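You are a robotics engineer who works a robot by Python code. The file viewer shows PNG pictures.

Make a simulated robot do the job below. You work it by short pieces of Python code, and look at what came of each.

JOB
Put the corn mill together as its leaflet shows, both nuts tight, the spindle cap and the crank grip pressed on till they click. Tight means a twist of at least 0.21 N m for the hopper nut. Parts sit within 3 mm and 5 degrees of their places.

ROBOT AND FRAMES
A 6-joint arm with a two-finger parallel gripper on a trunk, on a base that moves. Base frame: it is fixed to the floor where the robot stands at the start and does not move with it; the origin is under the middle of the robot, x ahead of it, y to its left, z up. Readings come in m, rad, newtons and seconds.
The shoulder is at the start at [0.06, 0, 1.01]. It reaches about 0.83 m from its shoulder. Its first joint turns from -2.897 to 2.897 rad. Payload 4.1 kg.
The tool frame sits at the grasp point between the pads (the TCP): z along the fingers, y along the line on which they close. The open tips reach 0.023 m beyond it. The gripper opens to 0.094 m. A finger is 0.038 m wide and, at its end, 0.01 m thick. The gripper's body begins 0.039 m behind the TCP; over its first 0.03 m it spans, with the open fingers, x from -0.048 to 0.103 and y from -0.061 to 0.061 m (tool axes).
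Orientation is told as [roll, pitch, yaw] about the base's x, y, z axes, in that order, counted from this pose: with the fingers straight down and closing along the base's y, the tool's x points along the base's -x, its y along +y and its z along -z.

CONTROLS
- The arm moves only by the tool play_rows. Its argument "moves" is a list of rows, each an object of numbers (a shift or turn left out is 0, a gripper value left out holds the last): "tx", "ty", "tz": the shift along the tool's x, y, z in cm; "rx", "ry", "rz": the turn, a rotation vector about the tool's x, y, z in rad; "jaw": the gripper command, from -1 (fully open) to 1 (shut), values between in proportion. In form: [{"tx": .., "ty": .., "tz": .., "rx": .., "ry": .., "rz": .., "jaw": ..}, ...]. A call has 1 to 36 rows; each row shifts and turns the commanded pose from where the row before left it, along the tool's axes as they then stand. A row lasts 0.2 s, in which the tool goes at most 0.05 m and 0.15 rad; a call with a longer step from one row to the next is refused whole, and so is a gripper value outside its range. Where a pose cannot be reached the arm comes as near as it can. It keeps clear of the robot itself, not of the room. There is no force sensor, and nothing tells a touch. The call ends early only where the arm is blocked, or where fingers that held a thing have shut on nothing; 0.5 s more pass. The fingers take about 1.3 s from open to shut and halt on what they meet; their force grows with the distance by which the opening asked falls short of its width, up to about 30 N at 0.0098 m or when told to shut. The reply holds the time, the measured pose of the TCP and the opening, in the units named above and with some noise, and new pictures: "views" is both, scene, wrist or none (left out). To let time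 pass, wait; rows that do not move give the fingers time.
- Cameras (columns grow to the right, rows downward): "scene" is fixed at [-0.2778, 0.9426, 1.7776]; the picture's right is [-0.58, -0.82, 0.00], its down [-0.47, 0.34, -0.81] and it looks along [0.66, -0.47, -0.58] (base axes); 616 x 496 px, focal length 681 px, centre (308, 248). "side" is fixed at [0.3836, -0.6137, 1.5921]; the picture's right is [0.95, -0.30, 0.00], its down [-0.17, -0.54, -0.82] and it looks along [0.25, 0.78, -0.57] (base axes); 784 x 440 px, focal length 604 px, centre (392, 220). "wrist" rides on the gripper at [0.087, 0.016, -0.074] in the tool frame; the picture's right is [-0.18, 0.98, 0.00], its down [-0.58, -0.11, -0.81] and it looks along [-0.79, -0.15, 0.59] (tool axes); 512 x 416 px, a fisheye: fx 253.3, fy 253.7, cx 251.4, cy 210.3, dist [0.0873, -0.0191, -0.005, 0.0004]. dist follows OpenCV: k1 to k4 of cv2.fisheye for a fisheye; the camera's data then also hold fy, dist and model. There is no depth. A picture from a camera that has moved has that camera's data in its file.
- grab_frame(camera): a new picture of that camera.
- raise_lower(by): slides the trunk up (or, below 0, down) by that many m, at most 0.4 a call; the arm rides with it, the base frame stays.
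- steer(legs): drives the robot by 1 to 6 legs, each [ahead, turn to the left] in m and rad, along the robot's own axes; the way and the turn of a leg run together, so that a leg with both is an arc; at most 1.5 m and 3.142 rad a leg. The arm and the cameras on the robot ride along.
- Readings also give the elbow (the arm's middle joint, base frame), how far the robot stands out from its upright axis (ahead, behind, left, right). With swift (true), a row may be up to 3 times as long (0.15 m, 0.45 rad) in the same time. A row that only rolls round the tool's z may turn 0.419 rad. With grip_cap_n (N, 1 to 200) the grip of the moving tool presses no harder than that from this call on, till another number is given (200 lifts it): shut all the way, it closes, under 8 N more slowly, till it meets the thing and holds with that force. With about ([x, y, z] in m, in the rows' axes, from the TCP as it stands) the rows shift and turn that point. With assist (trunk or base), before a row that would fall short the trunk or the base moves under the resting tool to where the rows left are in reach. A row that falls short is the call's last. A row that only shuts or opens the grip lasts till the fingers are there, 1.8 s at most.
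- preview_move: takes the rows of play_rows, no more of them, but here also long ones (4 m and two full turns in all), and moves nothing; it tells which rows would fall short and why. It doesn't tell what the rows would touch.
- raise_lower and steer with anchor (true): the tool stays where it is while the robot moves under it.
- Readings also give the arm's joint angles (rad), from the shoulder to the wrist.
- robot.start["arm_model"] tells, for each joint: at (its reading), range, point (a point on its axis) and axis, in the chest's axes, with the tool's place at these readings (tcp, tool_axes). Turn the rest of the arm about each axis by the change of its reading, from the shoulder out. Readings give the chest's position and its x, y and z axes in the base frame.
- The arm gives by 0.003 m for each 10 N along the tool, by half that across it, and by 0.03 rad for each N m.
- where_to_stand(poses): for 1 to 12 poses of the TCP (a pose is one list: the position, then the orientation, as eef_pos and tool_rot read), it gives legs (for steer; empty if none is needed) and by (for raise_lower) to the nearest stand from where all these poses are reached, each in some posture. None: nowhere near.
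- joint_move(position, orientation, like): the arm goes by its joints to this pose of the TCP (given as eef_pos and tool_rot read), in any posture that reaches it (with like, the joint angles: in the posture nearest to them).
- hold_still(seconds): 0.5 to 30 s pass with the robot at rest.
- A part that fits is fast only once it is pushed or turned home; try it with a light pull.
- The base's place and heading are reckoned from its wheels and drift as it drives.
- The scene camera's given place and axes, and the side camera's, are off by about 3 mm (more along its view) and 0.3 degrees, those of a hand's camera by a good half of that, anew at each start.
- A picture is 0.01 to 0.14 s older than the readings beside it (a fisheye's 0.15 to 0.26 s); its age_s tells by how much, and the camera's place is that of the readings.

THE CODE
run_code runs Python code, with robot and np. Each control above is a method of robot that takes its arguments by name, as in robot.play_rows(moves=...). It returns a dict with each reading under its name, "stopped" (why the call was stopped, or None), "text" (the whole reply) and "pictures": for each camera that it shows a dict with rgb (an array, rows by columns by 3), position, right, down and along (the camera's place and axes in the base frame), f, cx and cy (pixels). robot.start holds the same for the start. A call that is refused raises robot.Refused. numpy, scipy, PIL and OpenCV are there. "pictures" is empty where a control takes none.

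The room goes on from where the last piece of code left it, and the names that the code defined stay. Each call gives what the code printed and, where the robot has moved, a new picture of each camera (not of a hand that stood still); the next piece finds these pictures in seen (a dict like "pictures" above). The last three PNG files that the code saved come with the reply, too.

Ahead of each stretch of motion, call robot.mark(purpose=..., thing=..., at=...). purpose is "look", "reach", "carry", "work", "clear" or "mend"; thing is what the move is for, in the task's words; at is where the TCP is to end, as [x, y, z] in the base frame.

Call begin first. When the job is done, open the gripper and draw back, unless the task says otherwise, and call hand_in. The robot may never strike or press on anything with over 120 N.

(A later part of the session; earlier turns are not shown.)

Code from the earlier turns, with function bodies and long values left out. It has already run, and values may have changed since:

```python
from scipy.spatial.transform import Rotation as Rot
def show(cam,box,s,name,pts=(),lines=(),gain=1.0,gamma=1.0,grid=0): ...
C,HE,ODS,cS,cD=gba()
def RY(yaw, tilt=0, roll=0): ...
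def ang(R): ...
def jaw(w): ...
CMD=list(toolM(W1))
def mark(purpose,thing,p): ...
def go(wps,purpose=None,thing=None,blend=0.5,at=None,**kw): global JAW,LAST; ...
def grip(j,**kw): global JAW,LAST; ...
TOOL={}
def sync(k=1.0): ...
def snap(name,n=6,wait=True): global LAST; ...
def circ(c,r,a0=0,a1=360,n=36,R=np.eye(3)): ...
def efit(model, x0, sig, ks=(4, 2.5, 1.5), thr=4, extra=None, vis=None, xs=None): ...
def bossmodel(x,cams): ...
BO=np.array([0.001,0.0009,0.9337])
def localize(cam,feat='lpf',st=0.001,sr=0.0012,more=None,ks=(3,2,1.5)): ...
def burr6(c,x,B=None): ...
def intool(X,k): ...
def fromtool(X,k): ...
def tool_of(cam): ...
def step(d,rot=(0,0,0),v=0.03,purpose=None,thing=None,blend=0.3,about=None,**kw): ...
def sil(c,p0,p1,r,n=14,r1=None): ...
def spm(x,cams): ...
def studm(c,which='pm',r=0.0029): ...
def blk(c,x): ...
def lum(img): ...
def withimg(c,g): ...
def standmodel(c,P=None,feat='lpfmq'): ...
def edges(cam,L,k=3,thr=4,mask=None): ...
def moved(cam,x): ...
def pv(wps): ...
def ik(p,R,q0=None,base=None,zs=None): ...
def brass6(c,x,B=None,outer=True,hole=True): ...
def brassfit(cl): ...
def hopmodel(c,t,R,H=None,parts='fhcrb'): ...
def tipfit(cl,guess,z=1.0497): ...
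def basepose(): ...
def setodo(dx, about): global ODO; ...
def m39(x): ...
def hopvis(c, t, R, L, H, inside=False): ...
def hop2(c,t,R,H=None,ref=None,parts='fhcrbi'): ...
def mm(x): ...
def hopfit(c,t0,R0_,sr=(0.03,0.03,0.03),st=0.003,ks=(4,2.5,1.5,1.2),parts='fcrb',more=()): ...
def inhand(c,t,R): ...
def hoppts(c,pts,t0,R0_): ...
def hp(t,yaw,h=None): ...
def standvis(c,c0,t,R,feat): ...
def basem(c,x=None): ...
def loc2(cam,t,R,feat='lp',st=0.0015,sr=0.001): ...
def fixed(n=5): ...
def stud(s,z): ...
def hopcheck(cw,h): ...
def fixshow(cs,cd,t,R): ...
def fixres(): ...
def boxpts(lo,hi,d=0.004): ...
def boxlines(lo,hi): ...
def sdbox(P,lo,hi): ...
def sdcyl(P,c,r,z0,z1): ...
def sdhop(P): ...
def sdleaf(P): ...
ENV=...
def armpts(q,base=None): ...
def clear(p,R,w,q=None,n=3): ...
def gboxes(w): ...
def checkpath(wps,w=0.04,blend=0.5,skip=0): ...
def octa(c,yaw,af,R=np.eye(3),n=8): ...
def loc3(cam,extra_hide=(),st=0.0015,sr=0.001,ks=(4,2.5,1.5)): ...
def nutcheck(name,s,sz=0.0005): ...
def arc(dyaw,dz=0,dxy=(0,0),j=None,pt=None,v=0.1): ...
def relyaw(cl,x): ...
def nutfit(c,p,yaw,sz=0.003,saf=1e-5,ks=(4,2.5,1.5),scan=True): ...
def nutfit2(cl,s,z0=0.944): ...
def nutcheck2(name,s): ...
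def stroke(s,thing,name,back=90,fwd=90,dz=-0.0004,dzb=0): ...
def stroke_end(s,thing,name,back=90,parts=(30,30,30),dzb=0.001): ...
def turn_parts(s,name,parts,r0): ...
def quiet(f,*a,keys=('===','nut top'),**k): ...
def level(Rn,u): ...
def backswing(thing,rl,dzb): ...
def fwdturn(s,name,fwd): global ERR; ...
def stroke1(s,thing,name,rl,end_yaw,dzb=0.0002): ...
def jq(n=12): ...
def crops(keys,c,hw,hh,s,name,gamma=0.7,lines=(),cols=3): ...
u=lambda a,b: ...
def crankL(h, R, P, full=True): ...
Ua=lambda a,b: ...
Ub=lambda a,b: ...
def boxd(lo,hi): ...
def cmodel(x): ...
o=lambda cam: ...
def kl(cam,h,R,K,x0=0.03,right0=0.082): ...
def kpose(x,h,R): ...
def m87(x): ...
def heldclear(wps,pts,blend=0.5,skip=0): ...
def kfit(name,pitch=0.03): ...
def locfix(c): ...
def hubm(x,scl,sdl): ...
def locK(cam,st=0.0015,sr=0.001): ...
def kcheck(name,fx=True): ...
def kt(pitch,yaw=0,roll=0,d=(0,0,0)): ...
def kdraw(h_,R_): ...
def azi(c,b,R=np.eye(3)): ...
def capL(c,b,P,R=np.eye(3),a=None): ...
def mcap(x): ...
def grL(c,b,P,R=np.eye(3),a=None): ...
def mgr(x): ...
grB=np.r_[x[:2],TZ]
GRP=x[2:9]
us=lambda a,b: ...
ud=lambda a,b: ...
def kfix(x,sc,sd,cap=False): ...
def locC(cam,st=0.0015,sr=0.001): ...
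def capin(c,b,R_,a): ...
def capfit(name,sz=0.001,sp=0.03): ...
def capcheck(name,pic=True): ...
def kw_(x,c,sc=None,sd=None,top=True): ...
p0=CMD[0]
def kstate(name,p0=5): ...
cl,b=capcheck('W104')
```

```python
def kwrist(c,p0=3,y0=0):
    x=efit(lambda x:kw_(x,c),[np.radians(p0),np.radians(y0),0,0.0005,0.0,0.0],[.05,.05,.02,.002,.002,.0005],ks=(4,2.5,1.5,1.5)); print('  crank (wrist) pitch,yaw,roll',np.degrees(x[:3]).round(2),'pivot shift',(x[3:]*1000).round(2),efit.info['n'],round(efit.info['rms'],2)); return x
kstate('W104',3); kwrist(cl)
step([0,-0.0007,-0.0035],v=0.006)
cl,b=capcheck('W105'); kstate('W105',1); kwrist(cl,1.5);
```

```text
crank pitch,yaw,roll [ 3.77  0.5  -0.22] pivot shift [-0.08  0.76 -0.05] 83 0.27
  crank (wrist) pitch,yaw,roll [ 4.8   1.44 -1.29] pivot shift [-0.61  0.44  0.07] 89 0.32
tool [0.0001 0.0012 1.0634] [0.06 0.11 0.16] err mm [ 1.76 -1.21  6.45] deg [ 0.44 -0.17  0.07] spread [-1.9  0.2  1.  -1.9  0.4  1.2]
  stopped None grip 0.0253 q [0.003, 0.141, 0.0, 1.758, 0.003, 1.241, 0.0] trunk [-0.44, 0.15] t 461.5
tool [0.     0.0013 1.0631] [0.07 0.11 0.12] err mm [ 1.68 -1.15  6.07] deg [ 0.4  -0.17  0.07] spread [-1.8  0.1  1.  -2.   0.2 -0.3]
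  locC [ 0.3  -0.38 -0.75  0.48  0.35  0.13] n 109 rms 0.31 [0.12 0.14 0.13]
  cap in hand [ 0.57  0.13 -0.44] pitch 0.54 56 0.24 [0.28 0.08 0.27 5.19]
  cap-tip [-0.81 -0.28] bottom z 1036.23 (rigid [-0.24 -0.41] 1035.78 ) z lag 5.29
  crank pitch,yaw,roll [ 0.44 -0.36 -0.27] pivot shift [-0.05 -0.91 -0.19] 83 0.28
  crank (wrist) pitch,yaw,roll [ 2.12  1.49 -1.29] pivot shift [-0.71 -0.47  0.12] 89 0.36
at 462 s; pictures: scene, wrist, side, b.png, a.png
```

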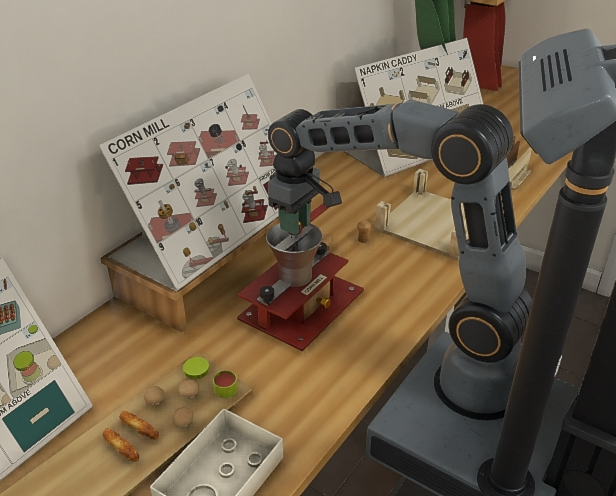

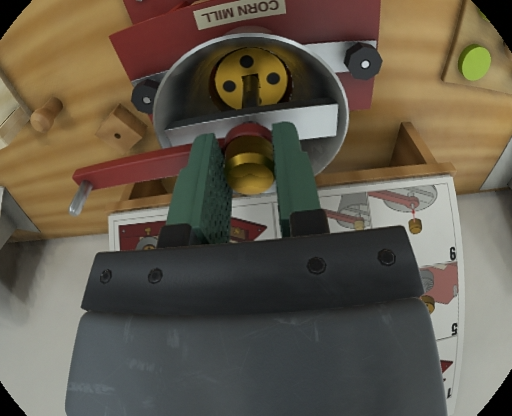

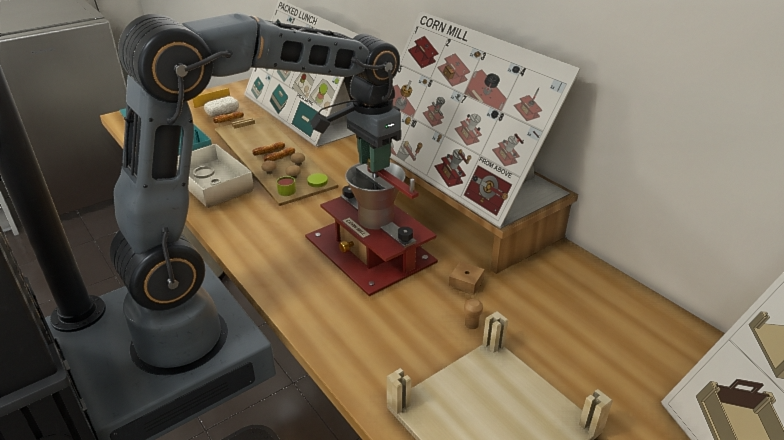

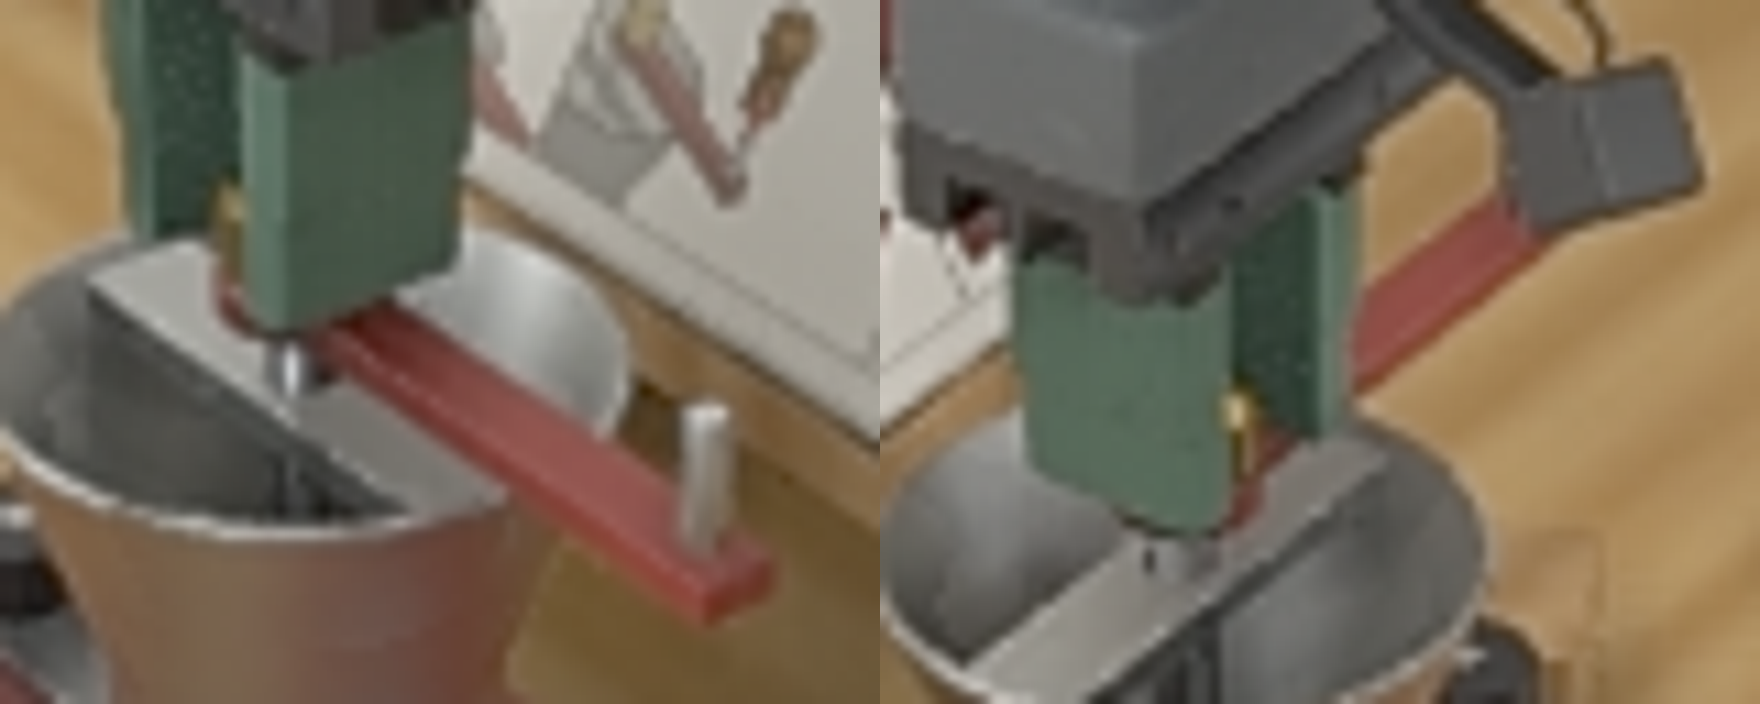

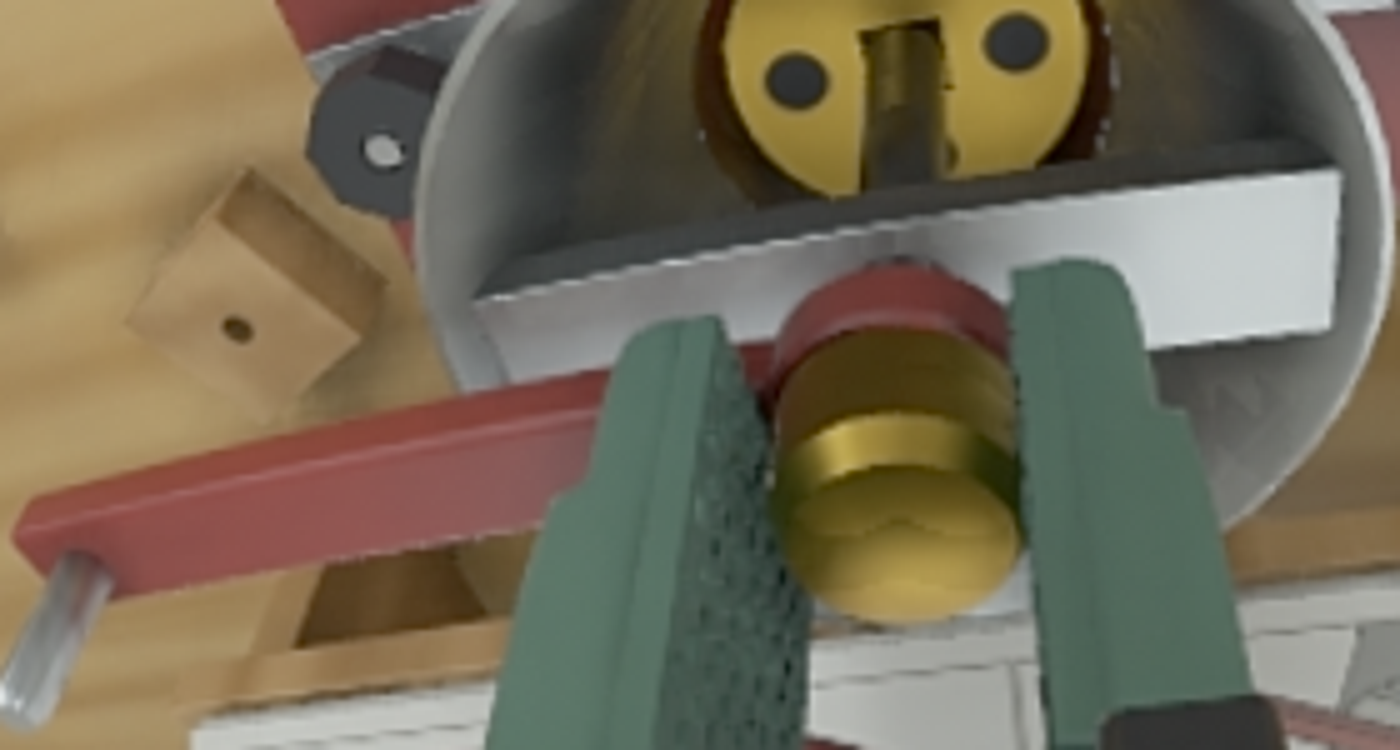

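```python
step([0,0.0002,-0.002],v=0.006)
cl,b=capcheck('W106'); kstate('W106',0.5)
zc=TOOL['W106'][0][2]
step([0,0,zc+0.002-CMD[0][2]],v=0.012)
cl,b=capcheck('W107'); kstate('W107',1); kwrist(cl,2);
```

```text
tool [-0.0002  0.0012  1.0627] [0.05 0.38 0.15] err mm [ 1.52 -1.43  7.68] deg [ 0.43 -0.44  0.05] spread [-2.  -1.1  0.4 -2.  -0.  -0.7]
  stopped None grip 0.0253 q [0.003, 0.14, 0.0, 1.761, 0.002, 1.236, 0.0] trunk [-0.44, 0.15] t 463.1
tool [-0.0001  0.0012  1.0627] [0.05 0.37 0.15] err mm [ 1.54 -1.44  7.68] deg [ 0.43 -0.44  0.05] spread [-2.  -1.1  0.3 -1.9 -0.  -0.7]
  locC [ 0.35 -0.15 -0.64  0.37  0.46  0.22] n 108 rms 0.3 [0.12 0.13 0.13]
  cap in hand [ 1.16  0.16 -1.11] pitch 1.18 55 0.25 [0.29 0.08 0.28 5.38]
  cap-tip [-1.38 -0.1 ] bottom z 1036.59 (rigid [-0.22 -0.26] 1035.49 ) z lag 6.99
  crank pitch,yaw,roll [ 0.4  -0.3  -0.23] pivot shift [-0.08 -0.62 -0.24] 83 0.27
tool [0.0005 0.0009 1.0638] [ 0.06 -0.23  0.26] err mm [ 2.16 -1.73 -0.9 ] deg [0.54 0.16 0.06] spread [-1.7 -1.4 -0.7  1.1 -1.   0.7]
  stopped None grip 0.0253 q [0.005, 0.143, 0.0, 1.752, 0.005, 1.251, -0.003] trunk [-0.44, 0.15] t 465.1
tool [0.0005 0.0009 1.0641] [ 0.05 -0.21  0.26] err mm [ 2.22 -1.76 -0.56] deg [0.54 0.15 0.05] spread [-1.7 -1.5 -0.7  1.3 -0.9  0.9]
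  locC [ 0.53 -0.48 -0.94  0.32  0.42  0.08] n 110 rms 0.3 [0.12 0.13 0.13]
  cap in hand [ 0.92  0.15 -0.87] pitch 1.07 51 0.26 [0.31 0.08 0.31 5.8 ]
  cap-tip [-0.55 -0.73] bottom z 1037.5 (rigid [ 0.37 -0.87] 1036.62 ) z lag -1.54
  crank pitch,yaw,roll [ 1.37  0.27 -0.21] pivot shift [ 0.42 -0.44  1.21] 85 0.29
  crank (wrist) pitch,yaw,roll [ 2.1   1.14 -1.95] pivot shift [ 0.75 -1.48  0.03] 90 0.35
at 466 s; pictures: scene, wrist, side, b.png, a.png
```

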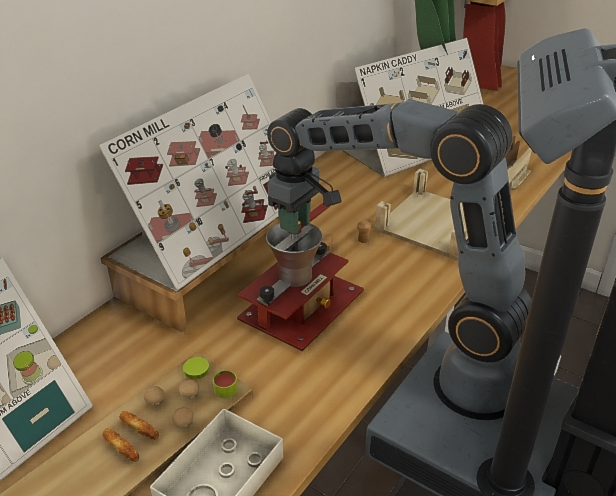

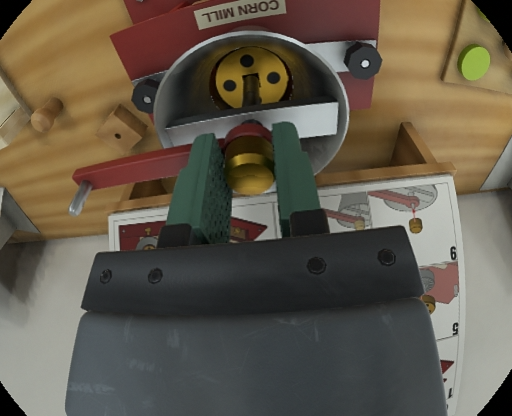

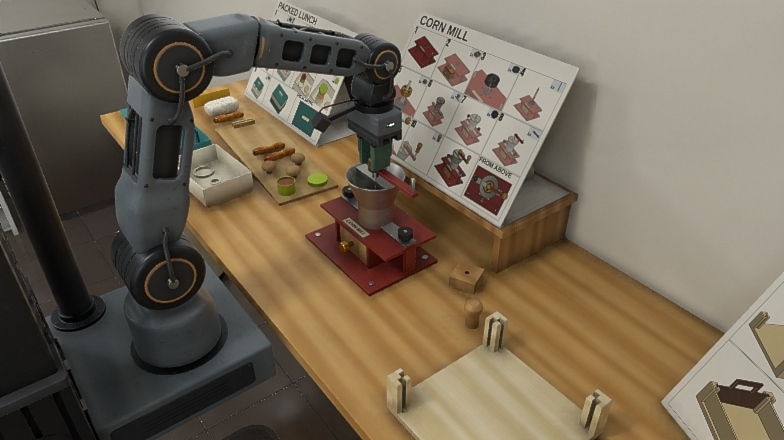

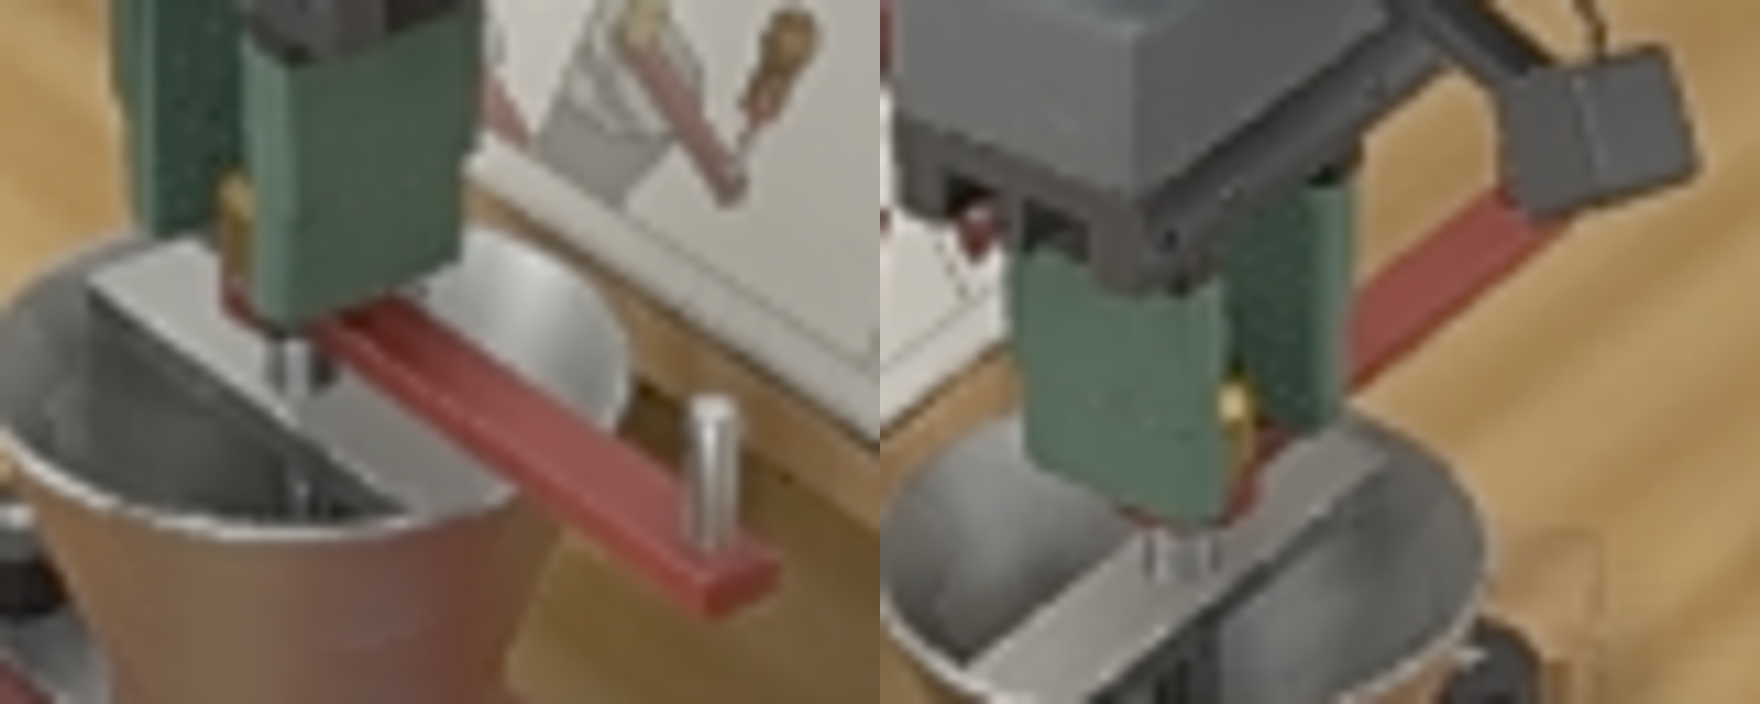

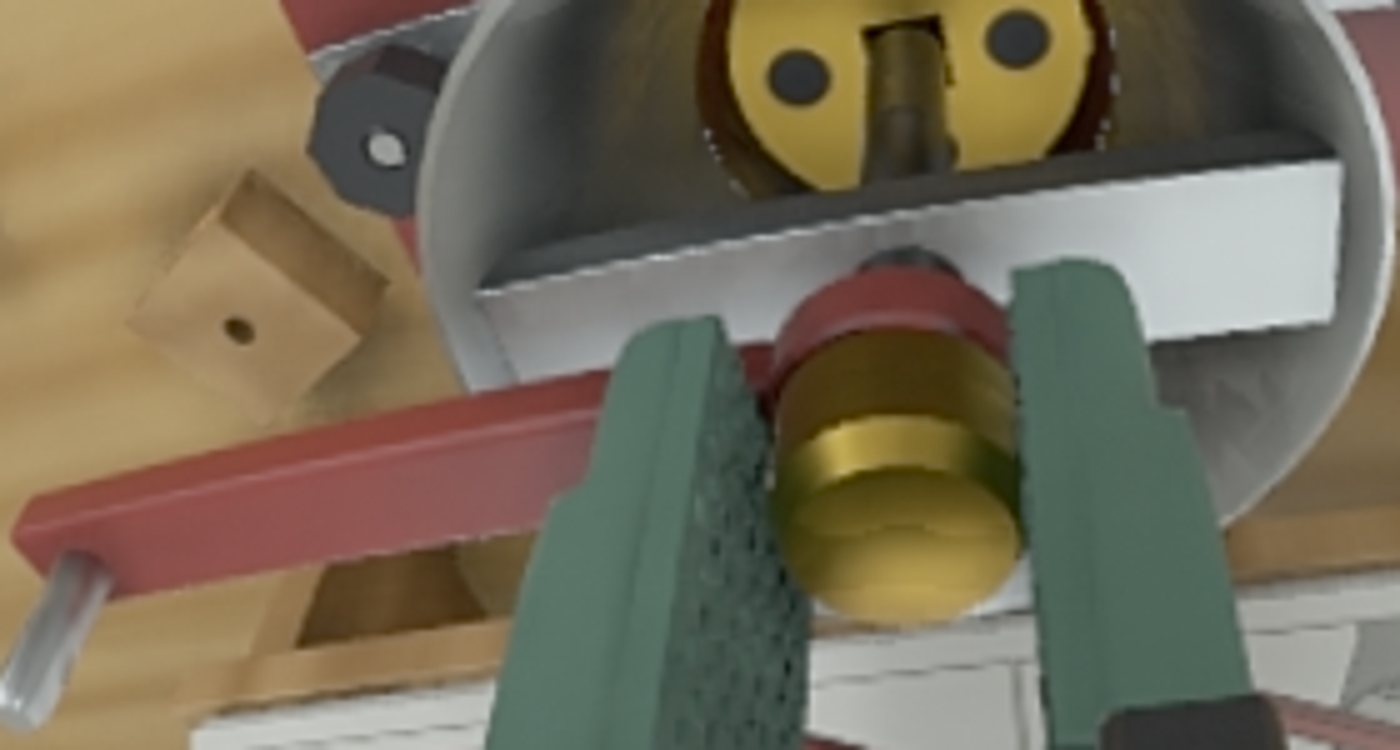

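```python
step([-0.0004,0.0004,-0.0026],v=0.01)
mark('clear','spindle cap',CMD[0]+[0,0,0.04]); grip(jaw(0.046))
sc,sd=fixed(8); C['SW108']=sc; C['DW108']=sd; kstate('W108',1)
ENV['crank']=lambda P:np.minimum(sdbox(P,[-0.014,-0.12,1.025],[0.016,0.016,1.04]),sdbox(P,[-0.005,-0.114,1.025],[0.007,-0.103,1.063]))
sync(1.0); p0=CMD[0]; Rg=RY(0); pG=grB+[0,0,0.029+0.023]-Rg@[0,-0.0004,0]
WP=[(p0+[0,0,0.04],Rg,0.1),((0,-0.07,1.125),None,0.18),((0,-0.19,1.115),None,0.2),((0.002,-0.262,1.05),None,0.2),(pG+[0,0.004,0.07],None,0.18),(pG+[0,0.003,0.034],None,0.09)]
if checkpath(WP,0.046,0.5,skip=2)>9:
    go(WP,'reach','crank grip',blend=0.5,at=pG)
    cw=snap('W109',6); sc,sd=fixed(10); C['SW109']=sc; C['DW109']=sd; kstate('W109',1)
    x=efit(lambda x:grL(cw,x,GRP,a=azi(cw,grB)),grB,[.003,.003,.002],ks=(4,2.5,1.5),thr=2); print(x*1000,grB*1000,efit.info['n'],efit.info['rms'],efit.info['sd']*1000)
    crops([cw],grB+[0,0,0.03],70,70,6,'a.png',0.8,lines=[l for c,l in grL(cw,x,GRP)],cols=1)
    crops([sd,sc],np.r_[0,-0.04,1.04],40,36,11,'b.png',0.7,cols=2)
```

```text
tool [-0.0006  0.0016  1.0633] [ 0.03  0.13 -0.11] err mm [ 1.42 -1.4   1.27] deg [ 0.18 -0.2   0.03] spread [-1.2  1.   0.1  1.5 -0.3  0.5]
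  stopped None grip 0.0253 q [0.0, 0.138, 0.0, 1.761, -0.002, 1.241, 0.005] trunk [-0.44, 0.15] t 466.7
tool [-0.0002  0.0013  1.0621] [ 0.04  0.13 -0.1 ] err mm [ 1.84 -1.69  0.04] deg [ 0.18 -0.19  0.04] spread [-2.2  0.2  0.2  0.9 -0.   1.2]
  stopped None grip 0.0463 q [0.0, 0.138, 0.0, 1.763, -0.002, 1.237, 0.005] trunk [-0.44, 0.15] t 467.6
  crank pitch,yaw,roll [ 1.1  -0.3  -0.29] pivot shift [ 0.41 -0.82 -0.76] 76 0.28
17 rows; q [ 0.59  0.53  0.    1.6  -0.    1.01 -0.59] 0.0 [('grip', (13.7, 16)), ('caddy', (17.2, 16)), ('spindle', (22.2, 2)), ('hop', (23.2, 2)), ('crank', (29.9, 2)), ('block', (49.0, 16))]
tool [ 0.0006 -0.2728  0.9323] [-0.04 -0.17  0.3 ] err mm [-1.72  0.74 -2.9 ] deg [ 0.3   0.17 -0.04] spread [-0.8  0.7  0.2  2.3  0.5  0.7]
  stopped None grip 0.0463 q [0.59, 0.538, 0.0, 1.6, 0.003, 1.009, -0.586] trunk [-0.44, 0.15] t 471.4
tool [ 0.0006 -0.2727  0.9324] [-0.04 -0.17  0.31] err mm [-1.75  0.83 -2.83] deg [ 0.31  0.17 -0.04] spread [-0.7  0.7  0.2  2.4  0.4  0.6]
  crank pitch,yaw,roll [ 1.81  0.82 -0.11] pivot shift [-0.56 -0.92  0.36] 83 0.29
[   1.5598 -277.5105  850.001 ] [   2.3526 -276.8975  849.2   ] 78 0.30015089835854136 [0.1969 0.0665 0.315 ]
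at 472 s; pictures: scene, wrist, side, a.png, b.png
```

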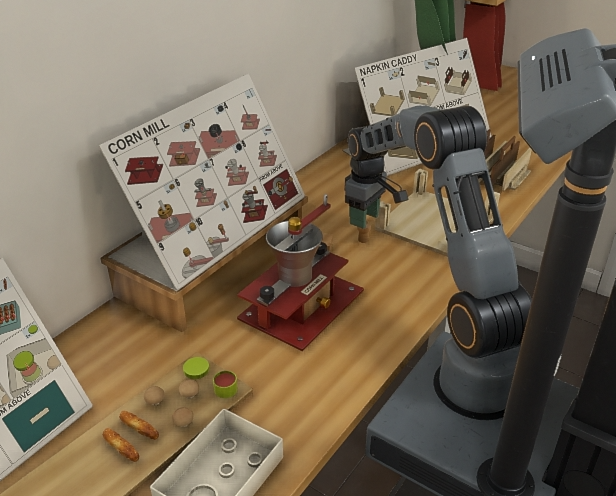

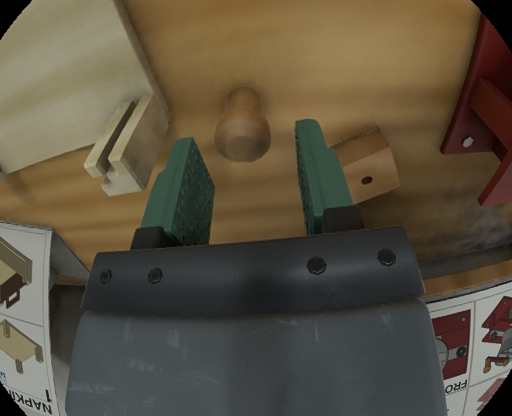

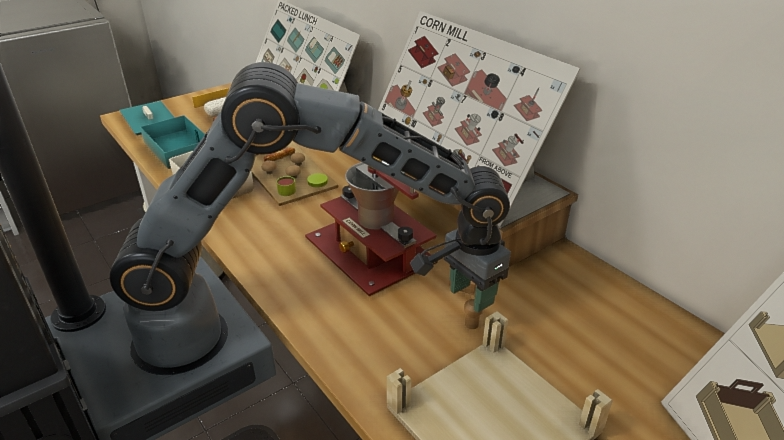

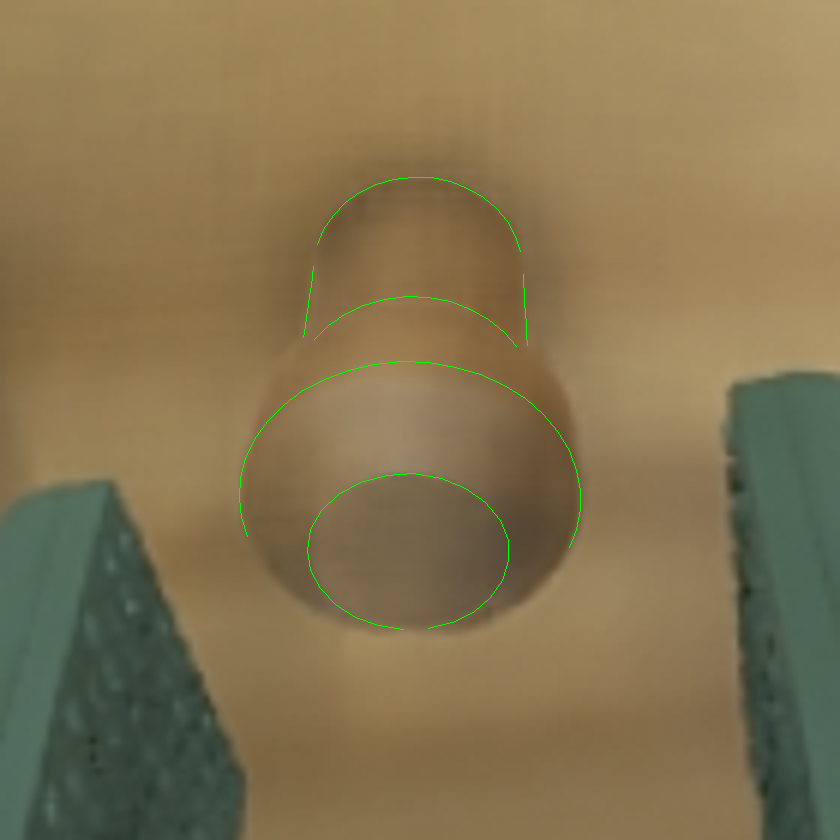

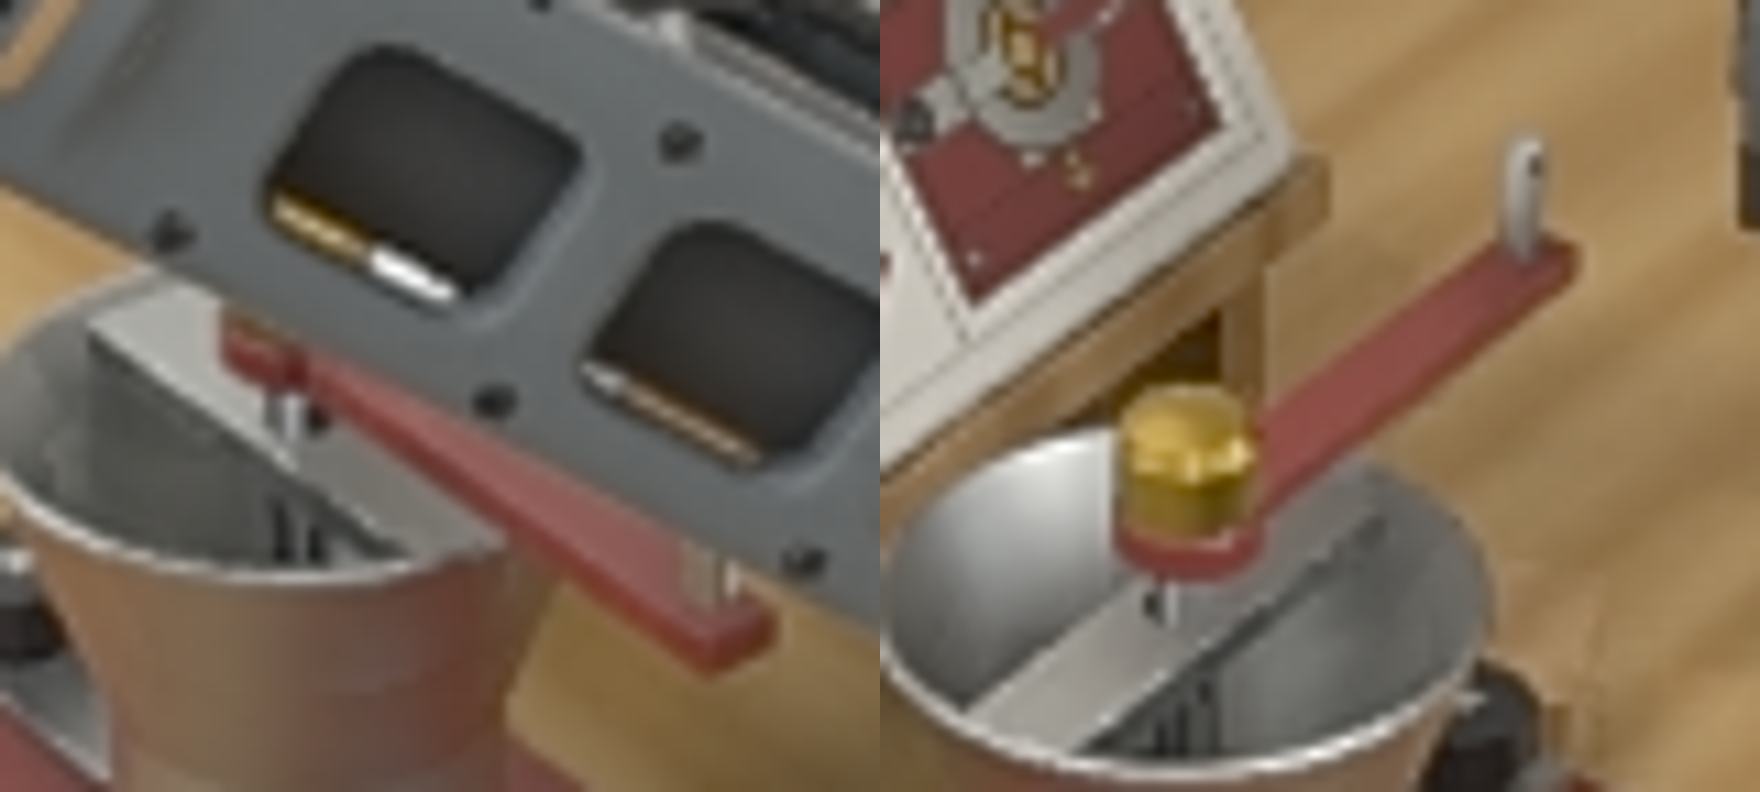

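```python
grB2=x.copy(); sync(1.0); pG=grB2+[0,0,0.0295+0.023]-Rg@[0,-0.0004,0]
WP=[(pG+[0,0,0.022],Rg,0.05),(pG,Rg,0.05)]
checkpath(WP,0.046,0.3)
go(WP,blend=0.3); cw=snap('W110',6); t,R=TOOL['W110']
x=efit(lambda x:grL(cw,x,GRP,a=azi(cw,grB2)),grB2,[.003,.003,.002],ks=(3,2,1.5),thr=2); print('before',x*1000,R.T@(x-t),efit.info['n'],efit.info['rms'])
if abs((R.T@(x-t))[1]+0.0004)<0.002:
    grip(1); cw=snap('W111',8); t,R=TOOL['W111']
    x=efit(lambda x:grL(cw,x,GRP,a=azi(cw,grB2)),x,[.003,.003,.002],ks=(3,2,1.5),thr=2); print('after',x*1000,R.T@(x-t),efit.info['n'],efit.info['rms'])
    crops([cw],grB+[0,0,0.03],70,70,6,'a.png',0.8,lines=[l for c,l in grL(cw,x,GRP)],cols=1)
```

```text
5 rows; q [ 0.6   0.59  0.    1.62 -0.    0.93 -0.59] 0.0 [('grip', (6.6, 1)), ('caddy', (12.9, 2)), ('table', (30.5, 4)), ('block', (36.3, 4))]
tool [ 0.0009 -0.2766  0.9038] [ 0.01  0.12 -0.05] err mm [-0.62  0.46  1.3 ] deg [-0.05 -0.12  0.01] spread [-0.7  0.3 -0.5  2.   0.8 -0.5]
  stopped None grip 0.0463 q [0.595, 0.585, 0.0, 1.62, 0.0, 0.935, -0.59] trunk [-0.44, 0.15] t 473.2
tool [ 0.0009 -0.2765  0.9043] [ 0.01  0.12 -0.05] err mm [-0.66  0.56  1.77] deg [-0.05 -0.12  0.01] spread [-0.7  0.3 -0.5  1.8  0.7  0.2]
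before [   1.8803 -277.1534  849.9076] [-0.0009 -0.0006  0.0544] 80 0.30224575627336786
tool [ 0.001  -0.2767  0.9043] [ 0.01  0.16 -0.08] err mm [-0.61  0.46  1.78] deg [-0.08 -0.16  0.01] spread [-0.7  0.4 -0.5  2.1  0.7  0.2]
  stopped None grip 0.0301 q [0.595, 0.583, 0.0, 1.62, 0.0, 0.935, -0.59] trunk [-0.44, 0.15] t 474.7
tool [ 0.001  -0.2767  0.9043] [ 0.01  0.16 -0.08] err mm [-0.61  0.46  1.78] deg [-0.08 -0.16  0.01] spread [-0.7  0.4 -0.5  2.1  0.7  0.2]
after [   1.8948 -277.1341  849.8361] [-0.0008 -0.0004  0.0544] 72 0.31680800159275474
at 475 s; pictures: scene, wrist, side, a.png
```

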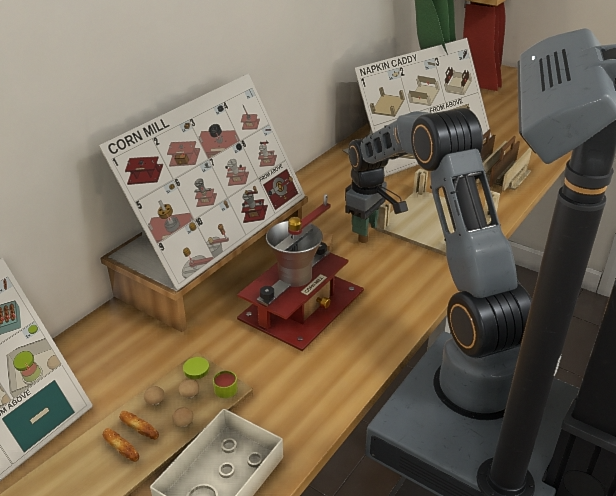

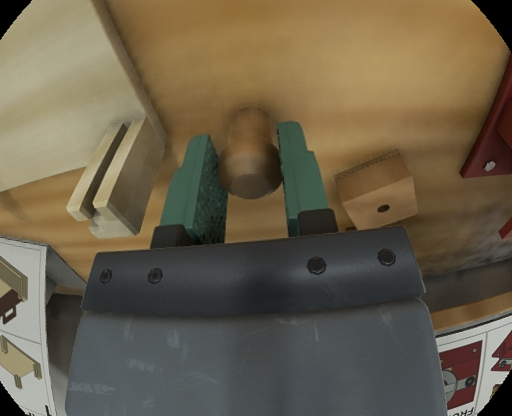

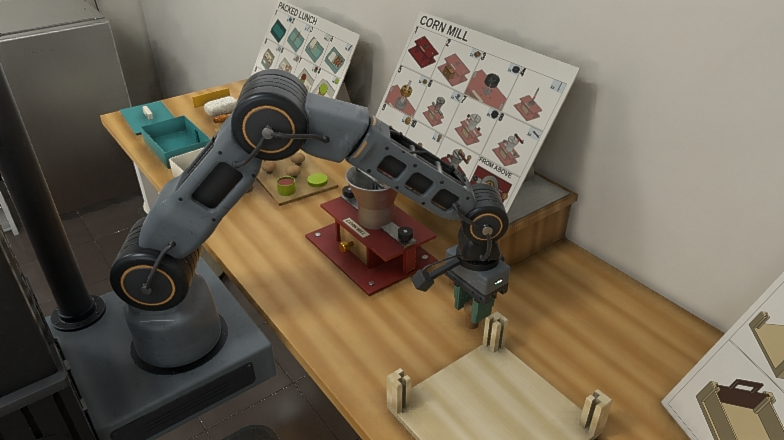

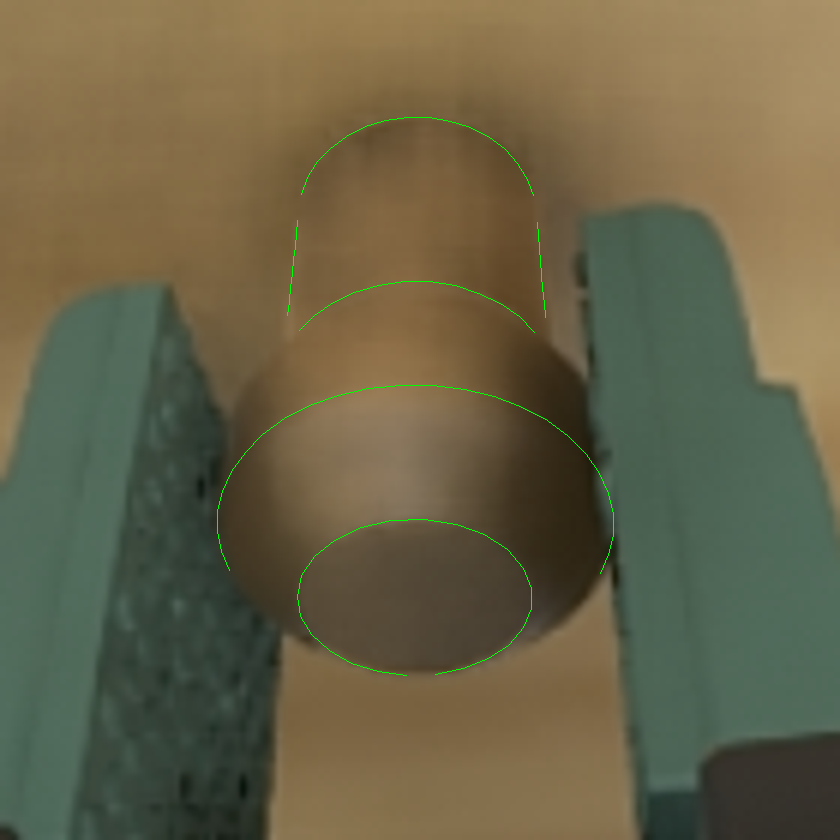

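```python
gb=R.T@(x-t); RgT=R.T.copy()
h_,R_=kt(1.4,0.2,0,(0,-0.0009,0)); PIN=h_+R_@[0.1093,0,0.0245]; print('pin top',PIN)
Rf=Rot.from_euler('x',np.radians(1.4)).as_matrix()@level(RY(0),RgT[:,2]); ph=PIN+R_[:,2]*0.010-Rf@gb; print(ph,ang(Rf))
sync(1.0); p0=CMD[0]; ENV.pop('grip')
WP=[(p0+[0,0.002,0.05],None,0.1),((0.002,-0.25,1.08),None,0.2),((0.002,-0.19,ph[2]+0.022),Rf,0.2),(ph+[0,-0.012,0.018],None,0.15),(ph+[0,0,0.006],None,0.06),(ph,None,0.03)]
a=checkpath(WP,0.031,0.5,skip=1); b=heldclear(WP,gb+boxpts([-.012,-.012,-.05],[.012,.012,0]),0.5,skip=1)
if a>12 and b>4:
    go(WP,'carry','crank grip',blend=0.5,at=ph-[0,0,0.0345])
    cw=snap('W112',8); t,R=TOOL['W112']; sc,sd=fixed(12); C['SW112']=sc; C['DW112']=sd
    show(cw,(170,0,450,210),5,'a.png',lines=[l for c,l in grL(cw,t+R@gb,GRP,R@RgT)]+kdraw(h_,R_),gamma=0.7)
    crops([sd,sc],PIN,20,24,18,'b.png',0.7,cols=2,lines=kdraw(h_,R_)+[circ(t+R@gb,GRP[0])])
```

```text
pin top [ 0.0014 -0.1098  1.0595]
[ 0.0004 -0.1109  1.1239] [-0.    0.16  1.32]
16 rows; q [ 0.28  0.16  0.    1.55  0.02  1.43 -0.28] 0.0 [('caddy', (21.4, 1)), ('crank', (39.1, 15)), ('block', (45.8, 1)), ('table', (46.6, 1)), ('shelf', (77.6, 1)), ('hop', (86.4, 15))]
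held [('crank', (6.4, 15)), ('table', (15.2, 1)), ('caddy', (38.9, 1)), ('block', (56.3, 2)), ('hop', (64.4, 15))]
tool [ 0.002  -0.11    1.1213] [-0.14 -0.21  1.14] err mm [ 1.62  0.87 -2.65] deg [-0.19  0.37 -0.14] spread [-2.  -2.3  0.7  1.6 -1.9  1. ]
  stopped None grip 0.0301 q [0.274, 0.175, 0.0, 1.541, 0.017, 1.435, -0.269] trunk [-0.44, 0.15] t 478.9
tool [ 0.0024 -0.1097  1.1216] [-0.1  -0.17  1.13] err mm [ 1.96  1.21 -2.32] deg [-0.2   0.33 -0.1 ] spread [-2.1 -2.4  0.8  1.7 -1.3  1.5]
at 479 s; pictures: scene, wrist, side, a.png, b.png
```

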